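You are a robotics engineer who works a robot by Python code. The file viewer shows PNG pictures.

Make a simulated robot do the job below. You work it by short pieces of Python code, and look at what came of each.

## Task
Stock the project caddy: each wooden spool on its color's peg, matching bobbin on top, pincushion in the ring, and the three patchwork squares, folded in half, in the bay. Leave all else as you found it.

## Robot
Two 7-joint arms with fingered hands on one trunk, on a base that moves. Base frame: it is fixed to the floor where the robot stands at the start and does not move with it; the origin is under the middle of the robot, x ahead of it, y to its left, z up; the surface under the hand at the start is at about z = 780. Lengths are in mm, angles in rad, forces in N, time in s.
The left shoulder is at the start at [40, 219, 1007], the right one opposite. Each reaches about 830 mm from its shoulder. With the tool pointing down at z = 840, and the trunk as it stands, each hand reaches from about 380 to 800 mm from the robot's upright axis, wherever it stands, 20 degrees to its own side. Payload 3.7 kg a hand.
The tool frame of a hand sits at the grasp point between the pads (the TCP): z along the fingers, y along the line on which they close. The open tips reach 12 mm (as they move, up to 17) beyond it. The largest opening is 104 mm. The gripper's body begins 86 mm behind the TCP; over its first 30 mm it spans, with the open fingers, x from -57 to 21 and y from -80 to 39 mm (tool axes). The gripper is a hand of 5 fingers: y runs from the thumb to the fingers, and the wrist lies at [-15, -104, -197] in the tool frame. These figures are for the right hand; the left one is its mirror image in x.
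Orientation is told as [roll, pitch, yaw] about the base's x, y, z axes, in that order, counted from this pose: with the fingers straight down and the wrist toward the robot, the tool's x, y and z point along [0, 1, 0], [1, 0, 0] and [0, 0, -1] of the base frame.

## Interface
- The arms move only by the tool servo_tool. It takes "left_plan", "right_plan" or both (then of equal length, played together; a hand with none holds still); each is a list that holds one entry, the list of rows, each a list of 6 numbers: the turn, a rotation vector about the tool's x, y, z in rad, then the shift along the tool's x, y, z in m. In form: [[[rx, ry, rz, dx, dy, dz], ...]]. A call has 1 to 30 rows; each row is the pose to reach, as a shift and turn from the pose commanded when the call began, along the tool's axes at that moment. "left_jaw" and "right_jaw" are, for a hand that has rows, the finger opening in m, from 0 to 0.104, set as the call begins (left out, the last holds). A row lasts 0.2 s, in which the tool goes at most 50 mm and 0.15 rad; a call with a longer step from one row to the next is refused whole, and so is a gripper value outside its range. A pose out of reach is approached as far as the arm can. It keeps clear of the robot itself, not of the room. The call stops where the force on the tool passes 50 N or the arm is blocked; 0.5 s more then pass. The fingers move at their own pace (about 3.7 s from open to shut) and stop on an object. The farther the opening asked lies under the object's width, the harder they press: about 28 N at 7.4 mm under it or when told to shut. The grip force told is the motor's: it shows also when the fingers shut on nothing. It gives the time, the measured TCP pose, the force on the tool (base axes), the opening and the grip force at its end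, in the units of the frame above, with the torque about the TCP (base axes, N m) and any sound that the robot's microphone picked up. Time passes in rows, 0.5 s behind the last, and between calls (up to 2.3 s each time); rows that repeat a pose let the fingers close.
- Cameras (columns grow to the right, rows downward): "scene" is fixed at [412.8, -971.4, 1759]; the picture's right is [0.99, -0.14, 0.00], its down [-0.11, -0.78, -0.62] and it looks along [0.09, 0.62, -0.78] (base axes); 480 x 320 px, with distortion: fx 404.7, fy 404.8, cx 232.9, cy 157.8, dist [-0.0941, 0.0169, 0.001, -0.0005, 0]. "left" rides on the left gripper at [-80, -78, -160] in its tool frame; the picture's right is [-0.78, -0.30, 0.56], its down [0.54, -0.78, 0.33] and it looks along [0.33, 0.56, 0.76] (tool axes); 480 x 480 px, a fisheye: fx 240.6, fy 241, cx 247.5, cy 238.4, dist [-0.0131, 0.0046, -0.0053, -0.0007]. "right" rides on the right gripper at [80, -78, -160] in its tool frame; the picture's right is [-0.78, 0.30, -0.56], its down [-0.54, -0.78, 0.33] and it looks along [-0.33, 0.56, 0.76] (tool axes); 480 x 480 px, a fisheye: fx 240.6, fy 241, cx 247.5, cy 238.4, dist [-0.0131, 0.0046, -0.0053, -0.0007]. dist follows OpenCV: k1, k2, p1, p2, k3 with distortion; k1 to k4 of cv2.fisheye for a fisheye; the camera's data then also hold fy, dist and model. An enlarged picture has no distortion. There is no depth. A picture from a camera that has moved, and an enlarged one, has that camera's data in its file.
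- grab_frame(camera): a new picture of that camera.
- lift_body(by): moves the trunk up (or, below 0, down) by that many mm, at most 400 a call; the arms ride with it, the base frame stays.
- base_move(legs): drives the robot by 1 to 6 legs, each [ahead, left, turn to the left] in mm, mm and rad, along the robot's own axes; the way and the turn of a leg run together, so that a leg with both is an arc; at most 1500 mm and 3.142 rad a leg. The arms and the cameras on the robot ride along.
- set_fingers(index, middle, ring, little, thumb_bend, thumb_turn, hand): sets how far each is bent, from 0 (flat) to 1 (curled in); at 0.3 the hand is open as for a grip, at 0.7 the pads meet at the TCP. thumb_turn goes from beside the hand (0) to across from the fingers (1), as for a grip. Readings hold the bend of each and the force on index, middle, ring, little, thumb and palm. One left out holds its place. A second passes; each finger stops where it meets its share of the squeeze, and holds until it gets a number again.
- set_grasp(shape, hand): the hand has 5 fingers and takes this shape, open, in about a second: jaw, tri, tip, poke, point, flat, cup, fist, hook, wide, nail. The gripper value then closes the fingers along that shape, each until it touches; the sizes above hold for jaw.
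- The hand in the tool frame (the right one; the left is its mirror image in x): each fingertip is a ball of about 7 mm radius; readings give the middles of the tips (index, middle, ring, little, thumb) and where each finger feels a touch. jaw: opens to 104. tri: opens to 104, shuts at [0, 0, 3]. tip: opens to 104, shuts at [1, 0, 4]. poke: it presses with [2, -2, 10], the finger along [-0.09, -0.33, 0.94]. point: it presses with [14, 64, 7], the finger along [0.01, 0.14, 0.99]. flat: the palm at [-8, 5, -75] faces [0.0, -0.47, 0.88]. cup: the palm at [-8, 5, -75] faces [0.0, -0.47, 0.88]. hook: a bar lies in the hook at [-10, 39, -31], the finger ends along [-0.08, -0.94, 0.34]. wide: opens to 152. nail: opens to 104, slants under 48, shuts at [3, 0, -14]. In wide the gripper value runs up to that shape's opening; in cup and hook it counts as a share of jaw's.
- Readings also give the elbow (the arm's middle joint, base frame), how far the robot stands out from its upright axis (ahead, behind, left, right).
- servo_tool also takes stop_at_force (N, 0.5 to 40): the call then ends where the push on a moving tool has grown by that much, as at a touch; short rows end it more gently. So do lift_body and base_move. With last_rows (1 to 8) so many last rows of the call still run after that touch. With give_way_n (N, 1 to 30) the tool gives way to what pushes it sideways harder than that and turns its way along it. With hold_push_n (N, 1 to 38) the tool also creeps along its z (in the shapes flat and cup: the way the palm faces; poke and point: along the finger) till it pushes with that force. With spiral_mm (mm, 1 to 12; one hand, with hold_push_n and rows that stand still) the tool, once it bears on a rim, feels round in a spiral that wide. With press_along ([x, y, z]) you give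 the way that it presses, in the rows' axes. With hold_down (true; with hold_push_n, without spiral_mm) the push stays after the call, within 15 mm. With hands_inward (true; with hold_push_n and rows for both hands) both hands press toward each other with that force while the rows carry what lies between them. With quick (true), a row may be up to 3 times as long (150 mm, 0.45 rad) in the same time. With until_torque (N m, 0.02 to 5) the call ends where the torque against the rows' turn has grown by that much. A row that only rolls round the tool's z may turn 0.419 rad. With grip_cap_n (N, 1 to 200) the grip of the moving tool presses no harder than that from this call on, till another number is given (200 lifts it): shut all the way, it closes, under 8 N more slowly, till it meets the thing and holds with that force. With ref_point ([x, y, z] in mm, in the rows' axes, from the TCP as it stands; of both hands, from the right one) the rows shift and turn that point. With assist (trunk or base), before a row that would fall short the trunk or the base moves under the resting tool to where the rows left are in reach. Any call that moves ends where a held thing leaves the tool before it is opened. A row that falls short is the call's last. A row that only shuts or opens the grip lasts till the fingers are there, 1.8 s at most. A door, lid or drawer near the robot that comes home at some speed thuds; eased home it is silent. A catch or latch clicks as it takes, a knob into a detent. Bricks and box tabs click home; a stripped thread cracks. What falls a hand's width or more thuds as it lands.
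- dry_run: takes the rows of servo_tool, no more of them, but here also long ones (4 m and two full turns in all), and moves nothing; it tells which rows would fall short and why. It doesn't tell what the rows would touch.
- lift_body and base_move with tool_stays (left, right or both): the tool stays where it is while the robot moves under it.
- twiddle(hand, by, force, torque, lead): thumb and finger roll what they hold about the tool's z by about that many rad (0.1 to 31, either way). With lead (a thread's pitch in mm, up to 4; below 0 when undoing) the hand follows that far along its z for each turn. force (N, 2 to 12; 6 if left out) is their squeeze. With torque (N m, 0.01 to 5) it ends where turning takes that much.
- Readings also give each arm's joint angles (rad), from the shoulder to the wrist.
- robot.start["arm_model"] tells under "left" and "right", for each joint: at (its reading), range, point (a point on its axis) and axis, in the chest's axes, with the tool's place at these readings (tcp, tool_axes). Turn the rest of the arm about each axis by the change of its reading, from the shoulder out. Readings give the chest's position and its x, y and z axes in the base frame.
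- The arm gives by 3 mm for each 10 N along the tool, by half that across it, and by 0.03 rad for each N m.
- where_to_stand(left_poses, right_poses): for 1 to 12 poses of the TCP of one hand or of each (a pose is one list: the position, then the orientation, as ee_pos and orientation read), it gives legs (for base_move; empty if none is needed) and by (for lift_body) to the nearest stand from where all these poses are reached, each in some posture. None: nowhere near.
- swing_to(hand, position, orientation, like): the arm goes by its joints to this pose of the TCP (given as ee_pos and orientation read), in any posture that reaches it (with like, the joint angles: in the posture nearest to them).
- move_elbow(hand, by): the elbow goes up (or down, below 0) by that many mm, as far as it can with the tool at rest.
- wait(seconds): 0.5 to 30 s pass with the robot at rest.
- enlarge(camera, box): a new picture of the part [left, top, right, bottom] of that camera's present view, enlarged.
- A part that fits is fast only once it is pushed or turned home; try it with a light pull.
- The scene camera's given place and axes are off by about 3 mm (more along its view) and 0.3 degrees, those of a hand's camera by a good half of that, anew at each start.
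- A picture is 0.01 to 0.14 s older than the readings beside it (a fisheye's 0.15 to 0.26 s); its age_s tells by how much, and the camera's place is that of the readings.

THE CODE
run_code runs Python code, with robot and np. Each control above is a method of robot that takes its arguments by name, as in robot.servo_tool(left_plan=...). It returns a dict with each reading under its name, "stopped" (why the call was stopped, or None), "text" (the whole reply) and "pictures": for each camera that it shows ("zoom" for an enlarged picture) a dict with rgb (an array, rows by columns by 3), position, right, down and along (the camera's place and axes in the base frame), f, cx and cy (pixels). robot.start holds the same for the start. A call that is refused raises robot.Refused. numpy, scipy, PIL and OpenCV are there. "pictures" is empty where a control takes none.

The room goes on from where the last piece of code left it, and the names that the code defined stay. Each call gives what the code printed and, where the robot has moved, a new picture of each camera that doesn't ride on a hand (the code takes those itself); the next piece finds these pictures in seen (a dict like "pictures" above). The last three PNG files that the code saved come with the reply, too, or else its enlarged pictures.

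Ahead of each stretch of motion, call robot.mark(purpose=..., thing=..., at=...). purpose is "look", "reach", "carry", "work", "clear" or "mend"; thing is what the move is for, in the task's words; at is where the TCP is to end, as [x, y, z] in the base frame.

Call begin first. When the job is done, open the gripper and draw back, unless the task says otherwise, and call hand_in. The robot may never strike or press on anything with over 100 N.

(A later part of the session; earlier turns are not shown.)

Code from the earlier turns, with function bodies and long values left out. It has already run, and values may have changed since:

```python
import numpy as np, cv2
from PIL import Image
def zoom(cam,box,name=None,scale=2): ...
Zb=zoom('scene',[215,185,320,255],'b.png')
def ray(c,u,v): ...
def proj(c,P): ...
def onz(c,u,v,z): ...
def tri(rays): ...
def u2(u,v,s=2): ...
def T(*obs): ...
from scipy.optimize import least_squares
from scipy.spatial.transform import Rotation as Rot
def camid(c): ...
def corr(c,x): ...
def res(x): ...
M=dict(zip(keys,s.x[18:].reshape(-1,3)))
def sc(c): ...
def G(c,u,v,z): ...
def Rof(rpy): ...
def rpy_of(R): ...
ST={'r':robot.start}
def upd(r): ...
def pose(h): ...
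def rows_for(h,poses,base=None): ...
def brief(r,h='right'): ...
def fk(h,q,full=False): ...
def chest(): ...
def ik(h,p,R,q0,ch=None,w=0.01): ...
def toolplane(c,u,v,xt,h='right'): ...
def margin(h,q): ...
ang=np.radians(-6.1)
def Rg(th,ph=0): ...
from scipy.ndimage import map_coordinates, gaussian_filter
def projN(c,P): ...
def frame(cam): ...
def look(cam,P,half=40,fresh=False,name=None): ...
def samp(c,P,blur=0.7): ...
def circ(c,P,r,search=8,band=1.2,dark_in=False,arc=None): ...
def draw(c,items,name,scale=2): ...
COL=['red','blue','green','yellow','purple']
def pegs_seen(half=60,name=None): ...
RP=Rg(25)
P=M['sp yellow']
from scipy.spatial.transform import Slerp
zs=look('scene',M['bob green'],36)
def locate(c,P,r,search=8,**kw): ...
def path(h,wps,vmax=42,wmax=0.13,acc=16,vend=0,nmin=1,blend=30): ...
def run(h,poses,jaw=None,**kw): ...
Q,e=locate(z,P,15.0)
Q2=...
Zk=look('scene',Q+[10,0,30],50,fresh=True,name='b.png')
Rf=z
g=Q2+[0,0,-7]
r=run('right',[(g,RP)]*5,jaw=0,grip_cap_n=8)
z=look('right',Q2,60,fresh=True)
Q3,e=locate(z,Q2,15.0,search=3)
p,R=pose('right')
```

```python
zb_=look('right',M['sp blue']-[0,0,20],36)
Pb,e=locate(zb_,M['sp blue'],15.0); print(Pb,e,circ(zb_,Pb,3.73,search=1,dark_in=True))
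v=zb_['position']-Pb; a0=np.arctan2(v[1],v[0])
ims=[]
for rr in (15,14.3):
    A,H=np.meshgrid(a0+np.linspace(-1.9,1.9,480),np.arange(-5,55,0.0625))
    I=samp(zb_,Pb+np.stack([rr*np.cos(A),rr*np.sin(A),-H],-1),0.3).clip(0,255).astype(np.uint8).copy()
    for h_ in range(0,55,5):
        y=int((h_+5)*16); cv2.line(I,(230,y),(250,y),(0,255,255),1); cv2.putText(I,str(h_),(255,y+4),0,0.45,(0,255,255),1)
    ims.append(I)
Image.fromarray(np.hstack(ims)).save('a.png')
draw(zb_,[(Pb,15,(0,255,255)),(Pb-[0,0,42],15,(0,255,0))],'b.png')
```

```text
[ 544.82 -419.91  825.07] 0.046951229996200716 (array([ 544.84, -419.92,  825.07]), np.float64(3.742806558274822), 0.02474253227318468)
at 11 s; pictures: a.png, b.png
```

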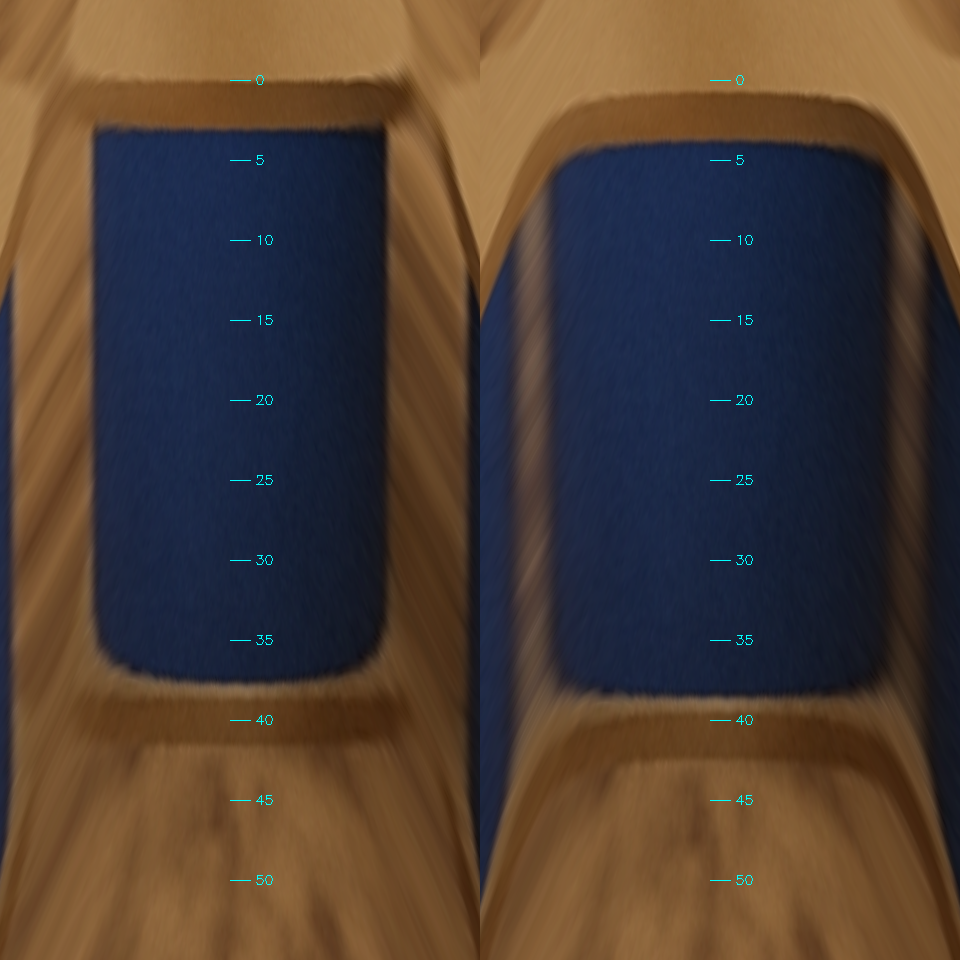

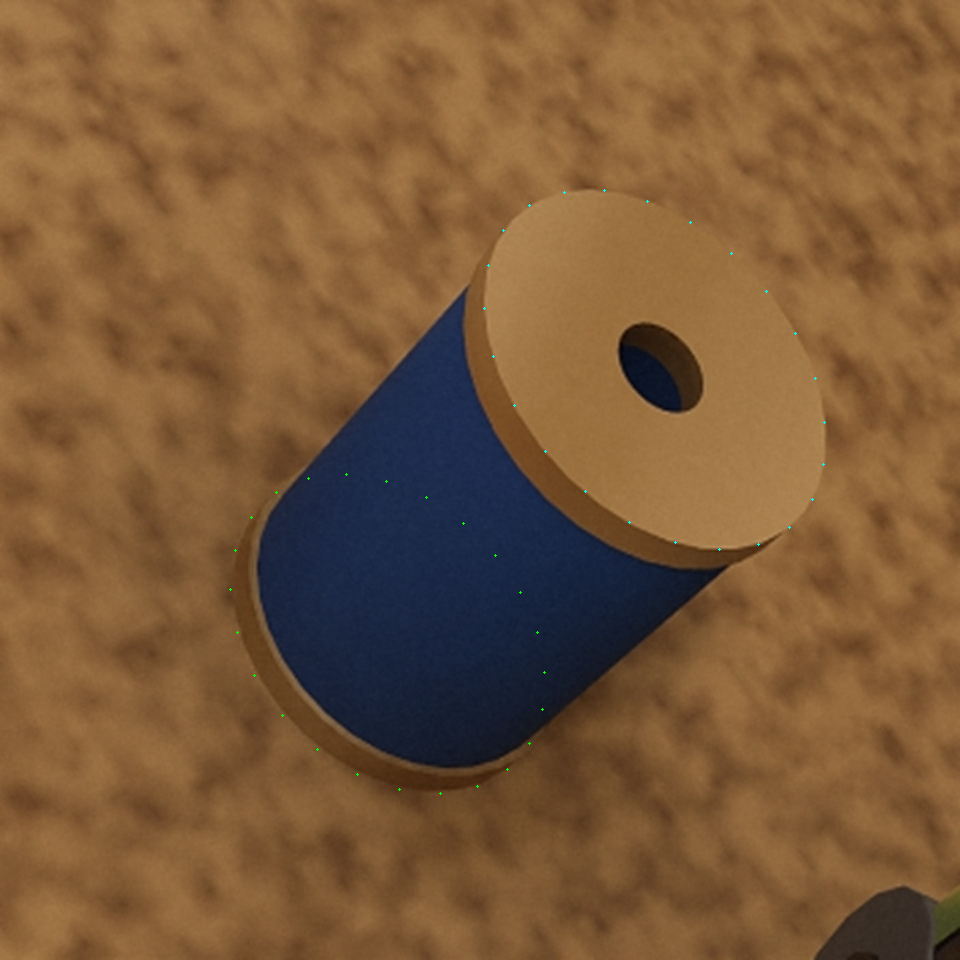

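```python
print(pegs_seen(70)); print(zb_['position'],np.round(zb_['along'],4).tolist(),np.round(Rf['along'],4).tolist(),zb_['f'])
for half in (36,45,60):
    zz=look('right',M['sp blue'],half); print(half,circ(zz,M['sp blue'],15))
print(circ(Rf,M['sp blue']+[0,0,0],15,arc=(np.pi*0.6,np.pi*1.9)))
print(ST['r']['chest position'],ST['r']['right_joint angles'])
```

```text
{'red': (array([ 556.69, -125.31,  792.49]), np.float64(21.773741042217463), 0.22416300982676773), 'blue': (array([ 550.79, -177.85,  792.49]), np.float64(21.83137373997298), 0.15482979000234742), 'green': (array([ 544.95, -230.22,  792.47]), np.float64(21.81720899211043), 0.1437212286205991), 'yellow': (array([ 628.13, -132.12,  792.5 ]), np.float64(21.98583108910867), 0.2745956990768814), 'purple': (array([ 622.03, -185.05,  792.5 ]), np.float64(22.045737114121135), 0.2818559341868614)}
[ 375.4 -436.8  975.5] [0.6325, -0.134, -0.7629] [0.6327, -0.1339, -0.7627] 1484.6
36 (array([ 547.6 , -419.7 ,  822.62]), np.float64(15.255824243059672), 0.04879484344882812)
45 (array([ 547.6 , -419.7 ,  822.62]), np.float64(15.257398970510556), 0.03562800263179611)
60 (array([ 547.59, -419.68,  822.62]), np.float64(15.266976061761461), 0.03909359698485382)
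(array([ 544.99, -419.51,  822.62]), np.float64(15.051096732218356), 0.045713499589971285)
[2.0, -2.3, 1155.4] [-0.141, 0.592, 1.063, 1.595, 0.937, -1.576, -0.777]
at 11 s; pictures: 064_zoom.png, 065_zoom.png, 066_zoom.png
```

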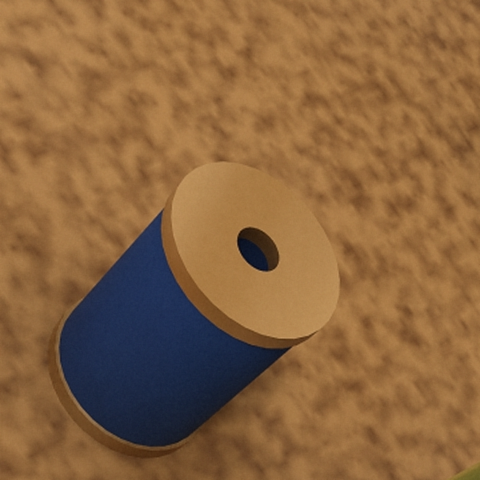

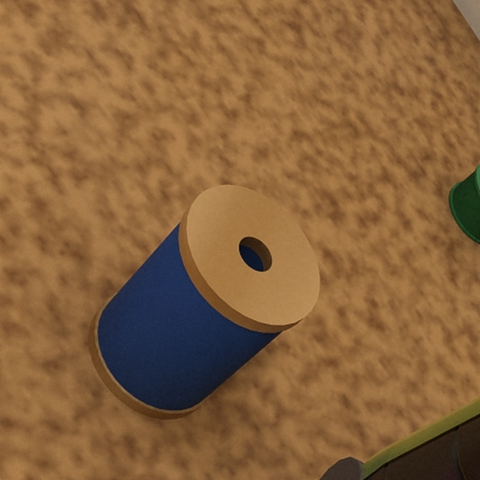

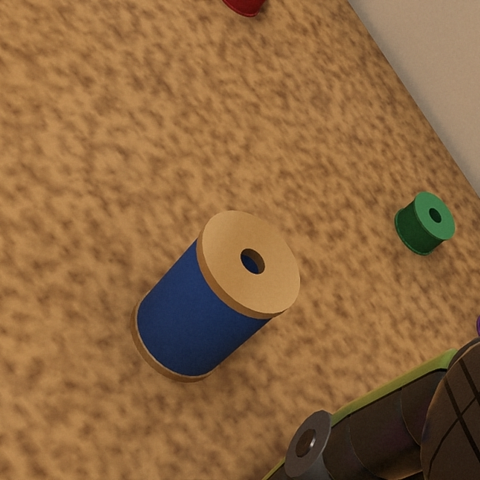

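```python
def axes_of(a):
    a=a/np.linalg.norm(a); e1=np.cross([0,1,0],a); e1/=np.linalg.norm(e1); return e1,np.cross(a,e1),a
def model_pts(c,x,kind):
    P=x[:3]; e1,e2,a=axes_of(np.array([x[3],x[4],1.])); v=c['position']-P; a0=np.arctan2(v@e2,v@e1)
    out=[]
    def ring(r,h,th,typ):
        U=np.outer(np.cos(th),e1)+np.outer(np.sin(th),e2); Tn=np.outer(-np.sin(th),e1)+np.outer(np.cos(th),e2)
        out.append((P-h*a+r*U,Tn,np.full(len(th),typ)))
    full=a0+np.linspace(0,2*np.pi,60,endpoint=False); half=a0+np.linspace(-1.25,1.25,36)
    if kind=='spool':
        ring(15,0,full,0); ring(3.74,0,full[::2],0); ring(15,3,half[3:-3],1); ring(14.2,38.4,half,1)
        al=np.arccos(14.2/np.hypot(v@e1,v@e2)); hs=np.linspace(8,36,16)
        for sg in(1,-1):
            U=np.cos(a0+sg*al)*e1+np.sin(a0+sg*al)*e2; out.append((P-np.outer(hs,a)+14.2*U,np.tile(a,(len(hs),1)),np.full(len(hs),1)))
    else:
        ring(BR,0,full,0); ring(BH,0,full[::2],0); ring(BR,BT,half,1)
    return [np.concatenate(k) for k in zip(*out)]
BR,BH,BT=10.6,3.2,11.3
def fitpose(cs,x0,kind='spool',ranges=(2.0,1.2,0.7,0.5),name=None,tiltw=0):
    x=np.array(x0,float); F=[]
    for c in cs:
        im=np.stack([gaussian_filter(c['rgb'][...,k].astype(float),0.8) for k in range(3)],-1)
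        F.append((np.log(im+12),(im+3)/(im.sum(-1,keepdims=True)+9)))
    for rg in ranges:
        obs=[]
        for c,(f0,f1) in zip(cs,F):
            Pm,Tm,ty=model_pts(c,x,kind); uv=projN(c,Pm); t=projN(c,Pm+0.01*Tm)-uv; t/=np.linalg.norm(t,axis=1,keepdims=True); n=np.stack([-t[:,1],t[:,0]],-1)
            pm=c['f']/((x[:3]-c['position'])@c['along']); s=np.arange(-max(rg*pm,2)-1,max(rg*pm,2)+1.01,0.25)
            q=uv[:,None]+s[None,:,None]*n[:,None]
            def prof(f): return np.stack([map_coordinates(f[...,k],[q[...,1],q[...,0]],order=1,mode='nearest') for k in range(3)],-1)
            g0=prof(f0); g1=prof(f1)*6; g=np.where(ty[:,None,None]==0,g0,g1); E=np.linalg.norm(g[:,8:]-g[:,:-8],axis=-1); sm=s[4:-4]
            k=E.argmax(1); w=E.max(1); ok=(k>0)&(k<len(sm)-1)&(w>0.1)&(uv.min(1)>2)&(uv[:,0]<c['rgb'].shape[1]-2)&(uv[:,1]<c['rgb'].shape[0]-2)
            obs.append((c,ok,uv+sm[k][:,None]*n,n,np.minimum(w/0.25,1)))
        def f(x):
            o=[(((projN(c,model_pts(c,x,kind)[0])-e)*n).sum(1)*w)[ok] for c,ok,e,n,w in obs]
            return np.concatenate(o+[x[3:]*tiltw])
        s_=least_squares(f,x,loss='cauchy',f_scale=0.5 if rg<1 else 1.2,x_scale=[1,1,1,.03,.03]); x=s_.x
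    if name:
        c,ok,e,n,w=obs[0]; im=cv2.resize(np.ascontiguousarray(c['rgb']),None,fx=2,fy=2,interpolation=cv2.INTER_CUBIC)
        for (u,v),o in zip((projN(c,model_pts(c,x,kind)[0])+0.5)*2-0.5,ok): cv2.circle(im,(int(round(u)),int(round(v))),1,(0,255,255) if o else (255,0,255),-1)
        Image.fromarray(im).save(name)
    return x,float(np.median(np.abs(s_.fun)))
x,e=fitpose([zb_],np.r_[Pb,0,0],name='b.png'); print('standing',x[:3],np.degrees(x[3:]),e)
z=look('right',Q3-[0,0,15],48)
x,e=fitpose([z],np.r_[Q3,0,0],name='a.png'); print('held',x[:3],np.degrees(x[3:]),e)
p,R=pose('right'); a=axes_of(np.r_[x[3:],1])[2]; print('top',R.T@(x[:3]-p),'bottom',R.T@(x[:3]-41.4*a-p))
```

```text
standing [ 544.85 -419.91  824.98] [-0.16 -0.07] 0.36761772399438675
held [ 470.97 -488.83  824.98] [-0.45 -0.45] 0.26643976172567274
top [ -1.23  -4.47 -10.39] bottom [-1.11 -4.06 31.01]
at 11 s; pictures: b.png, a.png
```

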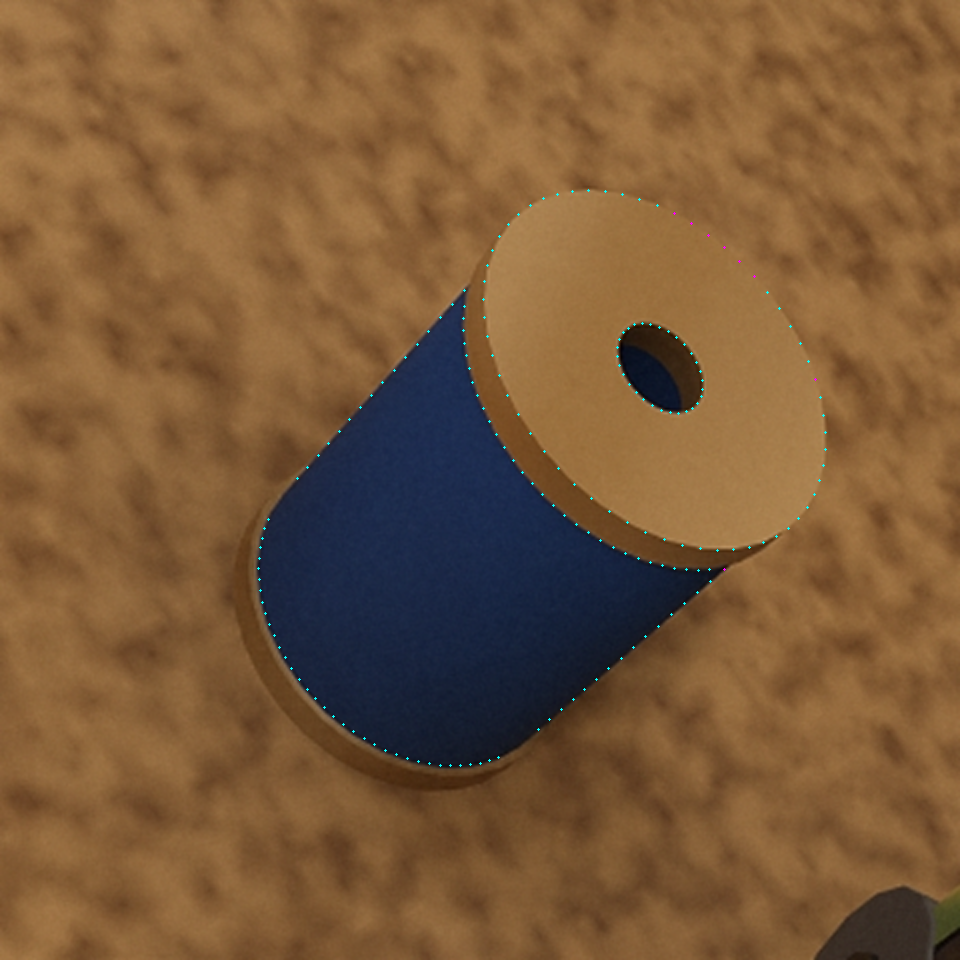

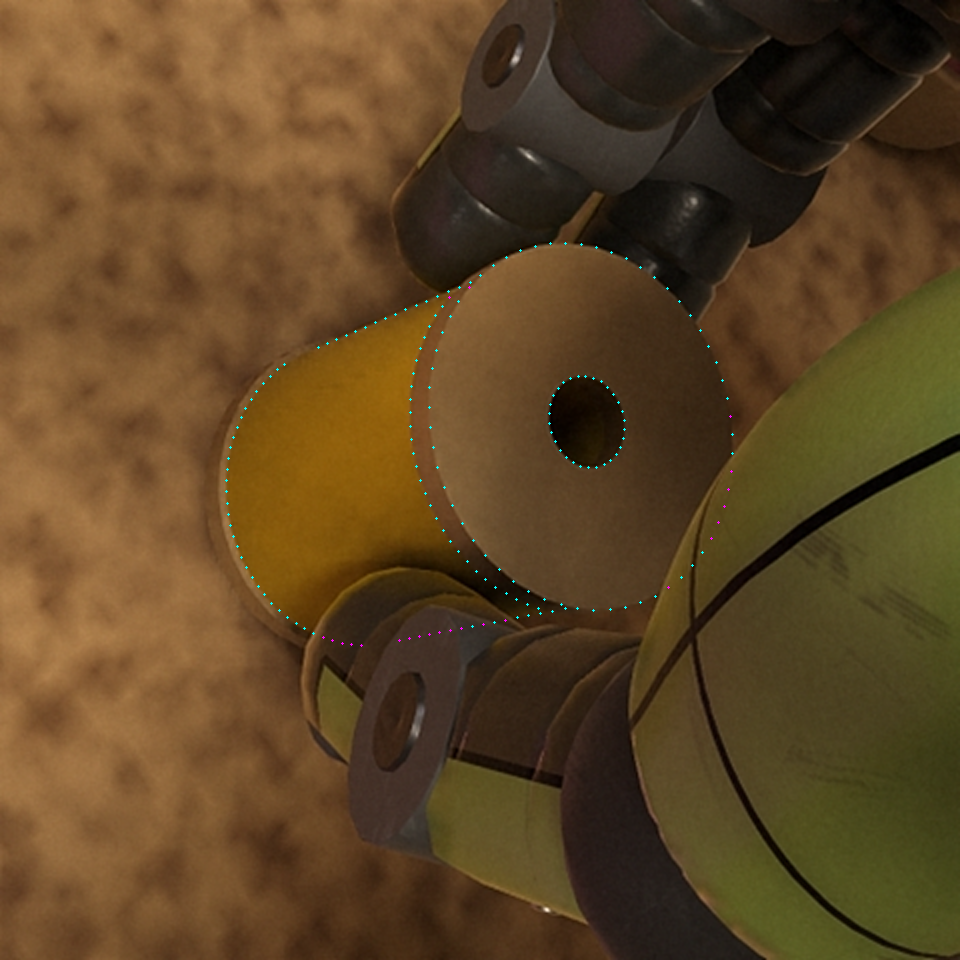

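```python
CAD={'red':(0,0),'blue':(0,-52),'green':(0,-104),'yellow':(70,0),'purple':(70,-52)}
cad=np.array([553.,-128.,795.,ang])   # red peg's foot and yaw, in the hand camera's frame
def cadP(k,c_=None):
    c_=cad if c_ is None else c_; x,y=CAD[k] if isinstance(k,str) else k; s,c=np.sin(c_[3]),np.cos(c_[3])
    return c_[:3]+np.array([c*x-s*y,s*x+c*y,0])
def fitcaddy(z,c0,keys=COL,name=None,ranges=(6,3,1.2,0.7),fixz=None):
    im=np.stack([gaussian_filter(z['rgb'][...,k].astype(float),0.8) for k in range(3)],-1); f1=(im+3)/(im.sum(-1,keepdims=True)+9)
    th=np.linspace(0,2*np.pi,72,endpoint=False); U=np.stack([np.cos(th),np.sin(th),0*th],-1); x=np.array(c0,float)
    for rg in ranges:
        pts=[];kk=[]
        for k in keys:
            s=np.arange(-rg-.5,rg+.51,0.1); P=cadP(k,x)+U[:,None]*(21.45+s)[None,:,None]; q=projN(z,P)
            g=np.stack([map_coordinates(f1[...,j],[q[...,1],q[...,0]],order=1,mode='nearest') for j in range(3)],-1)
            ref=DISC[k]; d=np.linalg.norm(g-ref,axis=-1); E=d[:,8:]-d[:,:-8]; i=E.argmax(1); sm=s[4:-4]
            inner=d[np.arange(72),np.maximum(i-2,0)]; outer=g[np.arange(72),np.minimum(i+10,len(s)-1)]
            ok=(E.max(1)>0.05)&(i>0)&(i<len(sm)-1)&(inner<0.12)&(np.linalg.norm(outer-WOOD,axis=1)<0.08)&(q.min((1,2))>1)&(q.max((1,2))<478)
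            pts.append((cadP(k,x)+U*(21.45+sm[i])[:,None])[ok]); kk+=[k]*ok.sum()
        pts=np.concatenate(pts); D=pts-z['position']; kk=np.array(kk)
        def f(x):
            P=z['position']+D*((x[2]-z['position'][2])/D[:,2:3]); C=np.array([cadP(k,x) for k in keys])[[keys.index(k) for k in kk]]
            return np.r_[np.linalg.norm(P-C,axis=1)-21.45,[] if fixz is None else [(x[2]-fixz)*3]]
        s_=least_squares(f,x,loss='cauchy',f_scale=0.2 if rg<2 else 0.8,x_scale=[1,1,1,.01]); x=s_.x
    if name: draw(z,[(cadP(k,x),21.45,(0,255,255)) for k in keys]+[(cadP(k,x)+[0,0,62],0.3,(255,0,255)) for k in keys],name)
    return x,float(np.median(np.abs(s_.fun))),{k:int((kk==k).sum()) for k in keys}
robot.mark(purpose='carry',thing='yellow spool',at=[623,-135,827])
held=R.T@(x[:3]-41.4*a-p)
tip=cadP('yellow')+[0,0,62]
hov=tip+[0,0,12]-RP@held; p,R=pose('right')
ps=path('right',[(p+[0,0,60],RP),([555,-300,912],RP),(hov+[-4,-12,6],RP),(hov,RP)]); ps+=[ps[-1]]*2
print(len(ps),robot.dry_run(right_plan=[rows_for('right',ps)])['text'])
r=run('right',ps); print(r['right_elbow'],r['right_joint angles'])
zc=look('right',cadP((30,-40)),95,fresh=True,name='a.png')
Zs=look('scene',tip,36,fresh=True,name='b.png')
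```

```text
15 every row is in reach
right fingertips at the last pose, as now bent (base frame): [[638.0, -119.0, 894.0], [646.0, -134.0, 894.0], [628.0, -158.0, 957.0], [630.0, -169.0, 963.0], [607.0, -139.0, 896.0]]
t 13.7 stopped None
right {'ee_pos': [625.6, -132.4, 898.5], 'orientation': [0.003, 0.006, 0.332], 'contact_force': [0.1, -0.1, 0.1], 'gripper_width': 23.5, 'finger_force': 7.7, 'finger forces': [3.1, 3.8, 0.0, 0.0, 6.8, 0.0]}
   > right_touch: [[6.7, 10.9, 3.9], [-7.6, 13.3, 3.7], -, -, [-1.1, -15.3, 3.5]]
[312.8, -267.9, 922.0] [0.534, 0.456, 0.023, 1.752, 0.447, -1.635, 0.073]
at 14 s; pictures: scene, a.png, b.png
```

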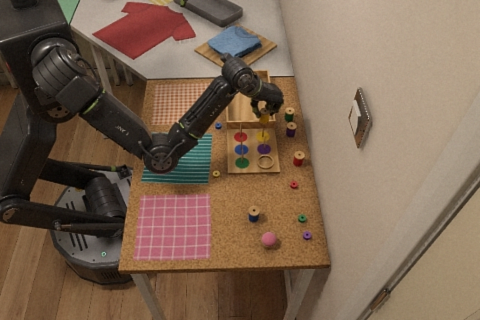

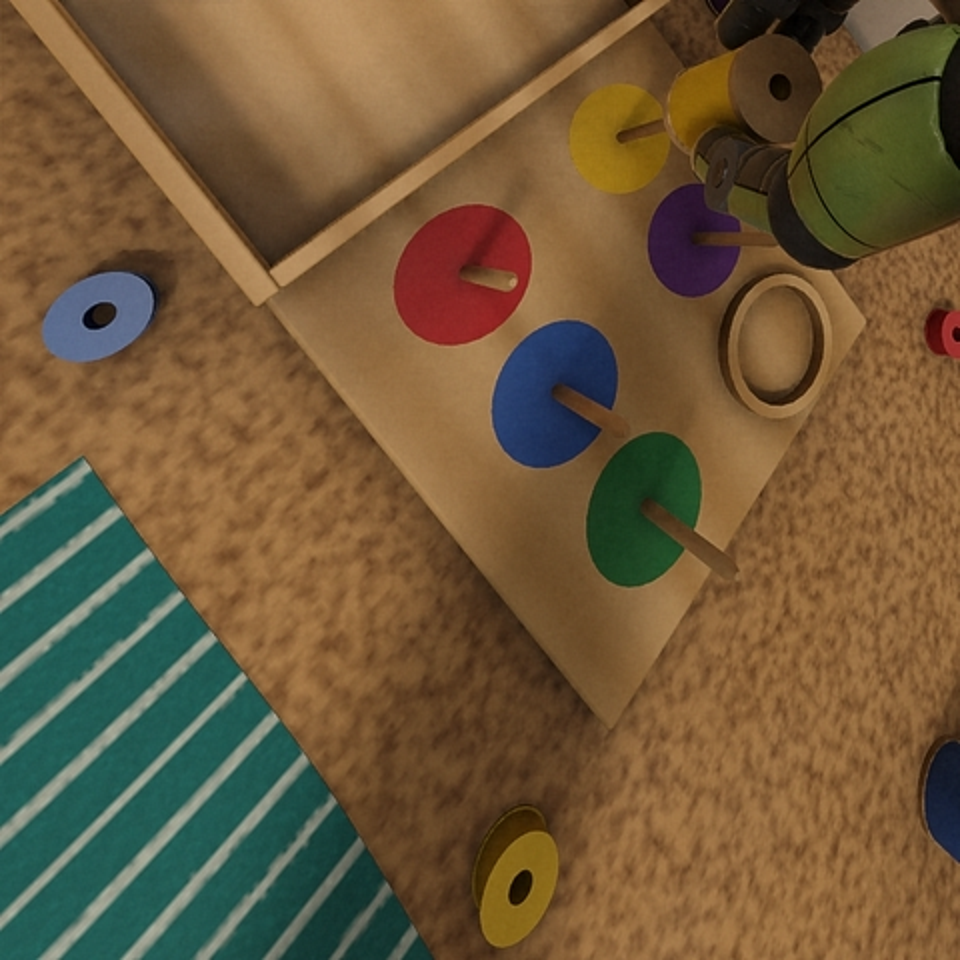

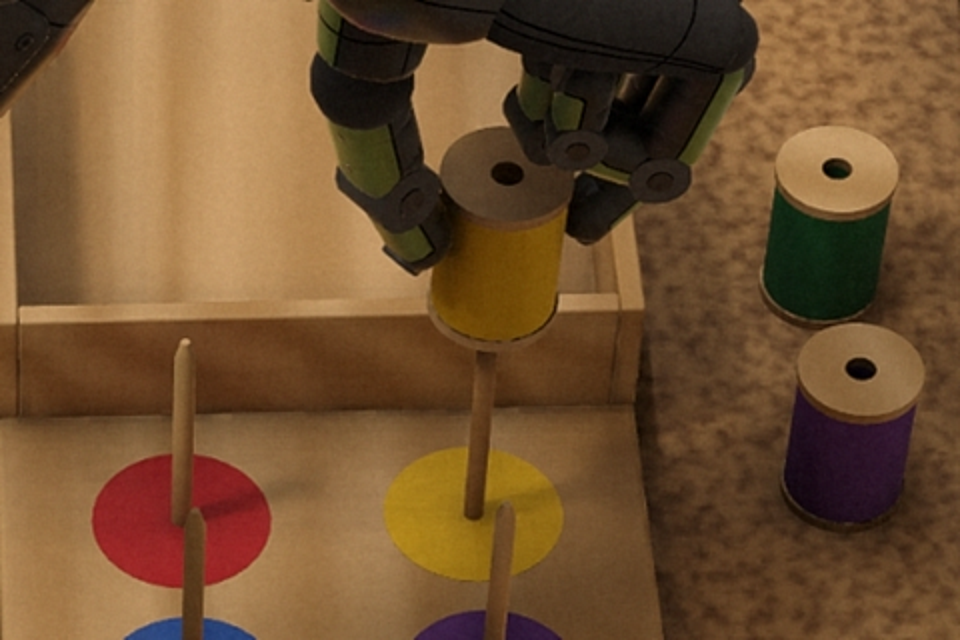

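```python
def chroma_at(z,P):
    g=samp(z,np.array(P)); g=(g+3)/(g.sum(-1,keepdims=True)+9); return np.median(g.reshape(-1,3),0)
th=np.linspace(0,6.28,20); U=np.stack([np.cos(th),np.sin(th),0*th],-1)
DISC={k:chroma_at(zc,cadP(k)+12*U) for k in COL}; WOOD=chroma_at(zc,cadP((35,-60))+8*U); print(DISC,WOOD)
zc=look('right',cadP((35,-40)),70)
cx_,e,n=fitcaddy(zc,cad,name='a.png'); print('caddy',cx_[:3],np.degrees(cx_[3]),e,n)
p,R=pose('right'); top0=p+R@(held-[0,0,41.4])
z=look('right',top0-[0,0,15],48)
x,e=fitpose([z],np.r_[top0,0,0],name='b.png'); a=axes_of(np.r_[x[3:],1])[2]; bot=x[:3]-41.4*a
print('held',x[:3],np.degrees(x[3:]),e,'tool',R.T@(bot-p)); print('tip - bottom (hand cam)',cadP('yellow',cx_)+[0,0,62]-bot)
# scene check: rays through the bore's top and the peg's foot
Zs2=sc(Zs); cs,e,n=fitcaddy(Zs2,np.r_[M['pegbase red'],ang],keys=['red','yellow'],fixz=792.5); print('scene caddy',cs,e,n)
dz=x[2]-cx_[2]; hs=circ(Zs2,cadP('yellow',cs)+[0,0,dz],3.7,search=4,dark_in=True); print('scene: top of bore - peg',hs[0]-cadP('yellow',cs),'hand cam:',x[:3]-cadP('yellow',cx_))
```

```text
{'red': array([0.64, 0.18, 0.18]), 'blue': array([0.19, 0.29, 0.51]), 'green': array([0.23, 0.51, 0.27]), 'yellow': array([0.53, 0.39, 0.08]), 'purple': array([0.38, 0.2 , 0.41])} [0.46 0.34 0.2 ]
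caddy [ 553.76 -128.32  794.2 ] -6.1706422577866675 0.16534359137369492 {'red': 72, 'blue': 18, 'green': 62, 'yellow': 44, 'purple': 47}
held [ 623.11 -136.04  908.98] [ 1.29 -1.14] 0.28642985470446214 tool [-1.65 -3.96 30.92]
tip - bottom (hand cam) [  1.17  -0.62 -11.4 ]
scene caddy [ 552.67 -127.3   792.5    -0.11] 0.10771457263319562 {'red': 66, 'yellow': 30}
scene: top of bore - peg [  1.25  -0.19 114.78] hand cam: [ -0.25  -0.2  114.78]
at 14 s; pictures: a.png, b.png
```

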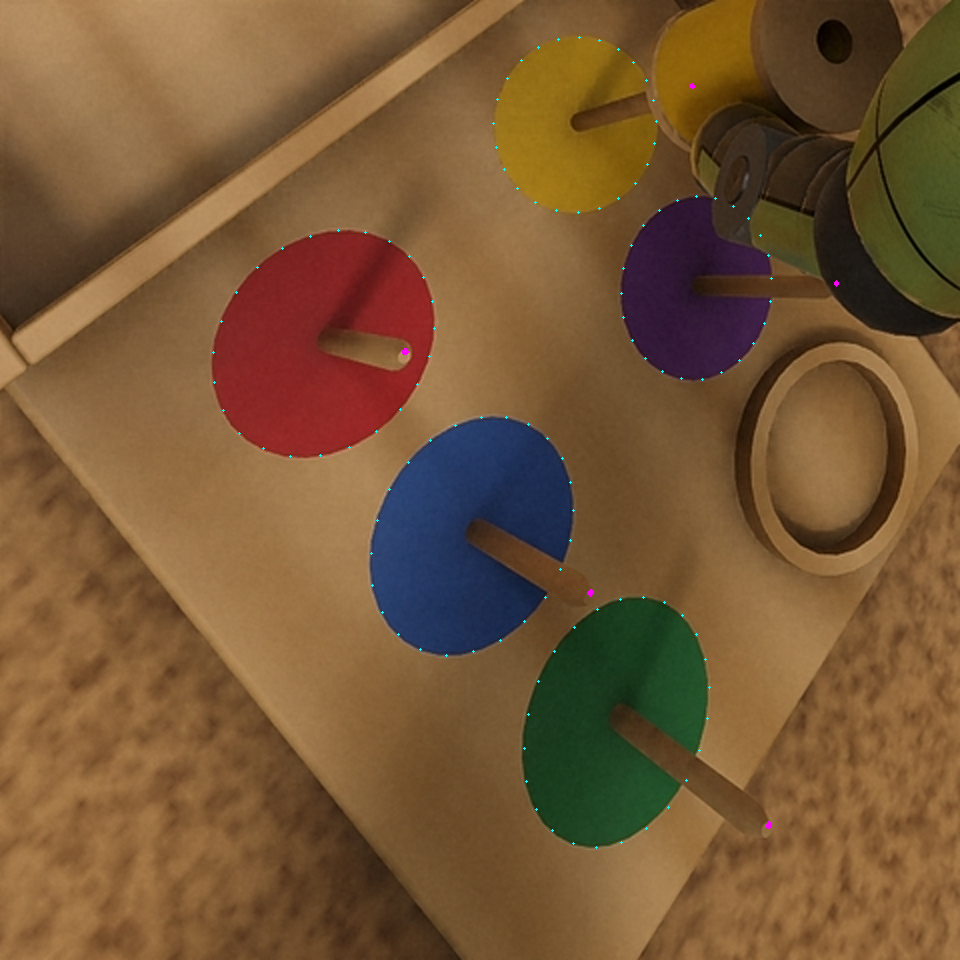

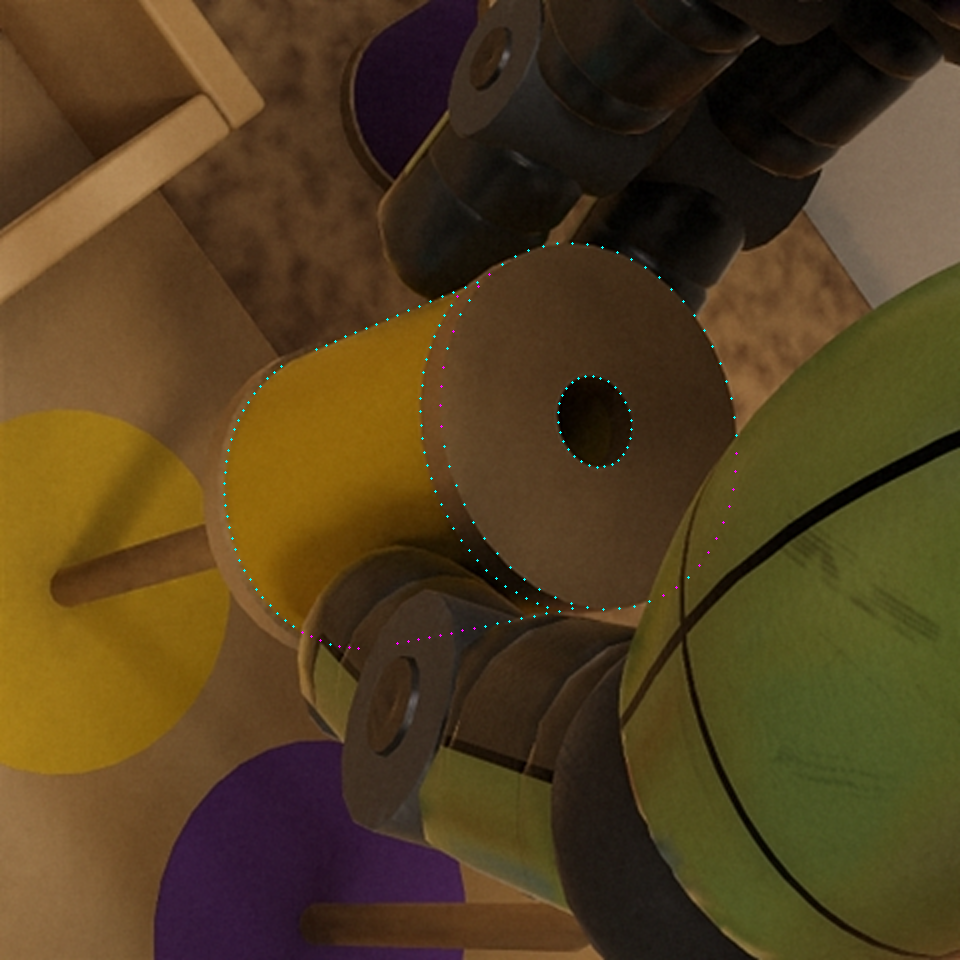

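```python
cad=cx_
def upright(a):
    v=np.cross(a,[0,0,1]); s=np.linalg.norm(v); return Rot.from_rotvec(v/max(s,1e-9)*np.arcsin(s)).as_matrix()
def lower(h,bot,a,foot,tipz,extra=1.5,force=4,step=5):
    p,R=pose(h); hb=R.T@(bot-p); Rn=upright(a)@R
    zs=[max(bot[2]-4,tipz+4)]
    n=int(np.ceil((zs[0]-(foot[2]-extra))/step)); zs=np.linspace(zs[0],foot[2]-extra,n+1)
    ps=[(np.r_[foot[:2],z_]-Rn@hb,Rn) for z_ in zs]; ps=[ps[0]]+ps
    r=run(h,ps,stop_at_force=force); p,R=pose(h); print('bottom above foot',p+R@hb-foot); return r
foot=cadP('yellow')+[-0.6,0,0]
r=lower('right',bot,a,foot,foot[2]+62)
z=look('right',foot+[0,0,35],60,fresh=True,name='a.png')
Zs=look('scene',tip-[0,0,30],36,fresh=True,name='b.png')
```

```text
t 18.0 stopped stopped in row 17 (right hand): the force on the tool changed by as much as was asked; the commanded pose now lies on the row's line, as far along as the tool got
right {'ee_pos': [626.6, -132.7, 826.7], 'orientation': [-0.03, -0.012, 0.332], 'contact_force': [0.0, 0.2, 1.9], 'gripper_width': 22.4, 'finger_force': 8.2, 'finger forces': [3.0, 4.0, 0.0, 0.0, 6.8, 0.0]}
   > right_touch: [[5.9, 10.6, 4.2], [-8.1, 13.2, 4.7], -, -, [-2.7, -15.3, 2.8]]
bottom above foot [ 1.28 -0.46  1.6 ]
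at 18 s; pictures: scene, a.png, b.png
```

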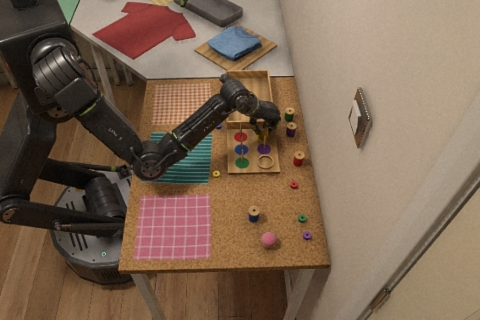

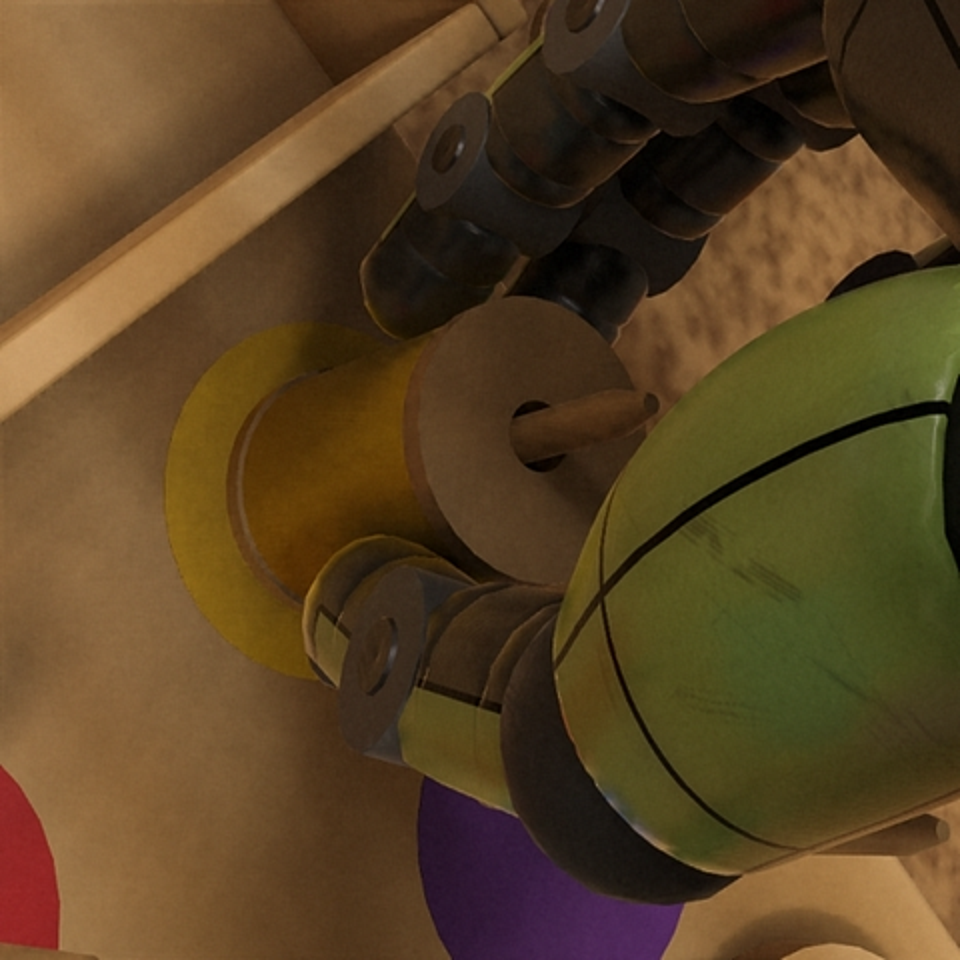

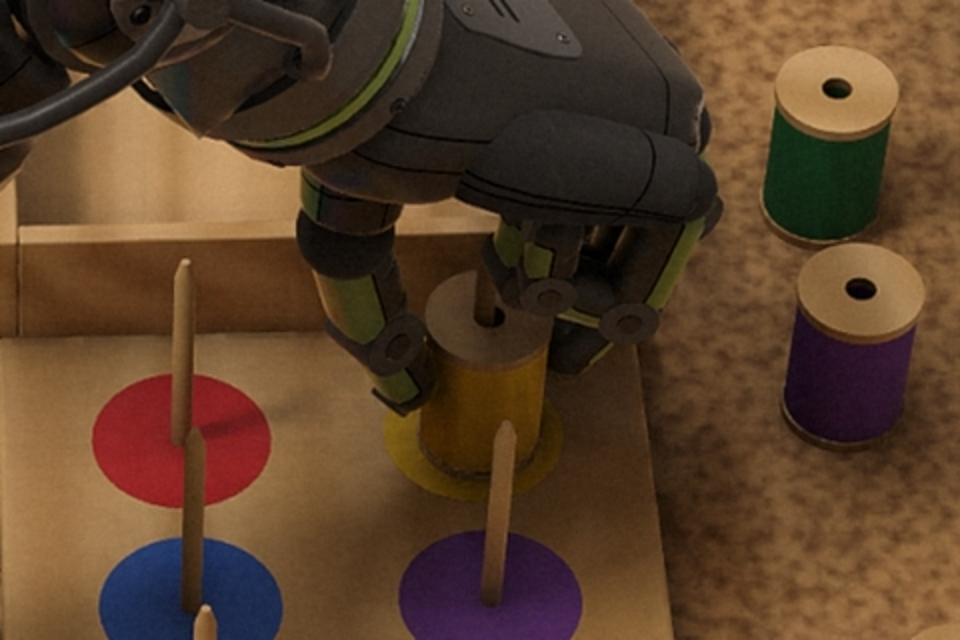

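```python
def release(thing,jaw=44,up=884,h='right',still=4):
    p,R=pose(h); q=np.r_[p[:2],up]; robot.mark(purpose='clear',thing=thing,at=list(map(float,q)))
    return run(h,[(p,R)]*still+path(h,[(q,R)],vmax=30,acc=12),jaw=jaw)
GC=np.array([-1.2,-3.5,-10.0])  # where the spool's top should lie, in the tool frame as the camera sees it
def hover_at(thing,P,Rr,via=(),dz=48,gc=GC,jaw=None,h='right'):
    g=np.array(P)-Rr@gc; robot.mark(purpose='reach',thing=thing,at=list(map(float,g)))
    ps=path(h,list(via)+[(g+[0,0,dz],Rr)]); ps+=[ps[-1]]*2
    t=robot.dry_run(**{h+'_plan':[rows_for(h,ps)]})['text']
    if 'every row is in reach' not in t: print(t); raise Exception('reach')
    r=run(h,ps,jaw=jaw); print(r[h+'_elbow']); return r
def see_spool(P,name='a.png',search=8,half=45):
    z=look('right',np.array(P)-[0,0,15],half,fresh=True); Q=circ(z,P,3.74,search=search,dark_in=True)[0]
    x,e=fitpose([z],np.r_[Q,0,0],name=name); print('spool top',x[:3],'tilt',np.degrees(x[3:]),'fit',round(e,2)); return x
release('yellow spool')
P=np.array([544.85,-419.9,825.0])
r=hover_at('blue spool',P,RP,via=[([590,-270,895],RP)])
x=see_spool(P); print(r['right_fingertips'])
Zk=look('scene',P+[0,0,70],45,fresh=True,name='b.png')
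Rf=look('right',pose('right')[0]+RP@[10,25,-30],70,name='c.png'); PF=pose('right')
```

```text
t 20.9 stopped None
right {'ee_pos': [626.0, -132.9, 883.5], 'orientation': [-0.03, -0.012, 0.332], 'contact_force': [-0.1, 0.0, -0.1], 'gripper_width': 44.2, 'finger_force': 0.0, 'finger forces': [0.0, 0.1, 0.1, 0.1, 0.1, 0.0]}
t 23.5 stopped None
right {'ee_pos': [547.4, -417.8, 862.7], 'orientation': [0.0, -0.002, 0.33], 'contact_force': [0.0, 0.2, 0.2], 'gripper_width': 44.2, 'finger_force': 0.0, 'finger forces': [0.0, 0.0, 0.0, 0.0, 0.1, 0.0]}
[200.9, -392.0, 926.0]
spool top [ 545.24 -418.76  825.33] tilt [-0.41 -0.09] fit 0.18
[[8.4, 29.1, 4.8], [-9.5, 29.4, 3.5], [-25.5, -7.4, -55.8], [-36.9, -7.6, -62.6], [-0.7, -30.9, 2.6]]
at 24 s; pictures: scene, a.png, b.png, c.png
```

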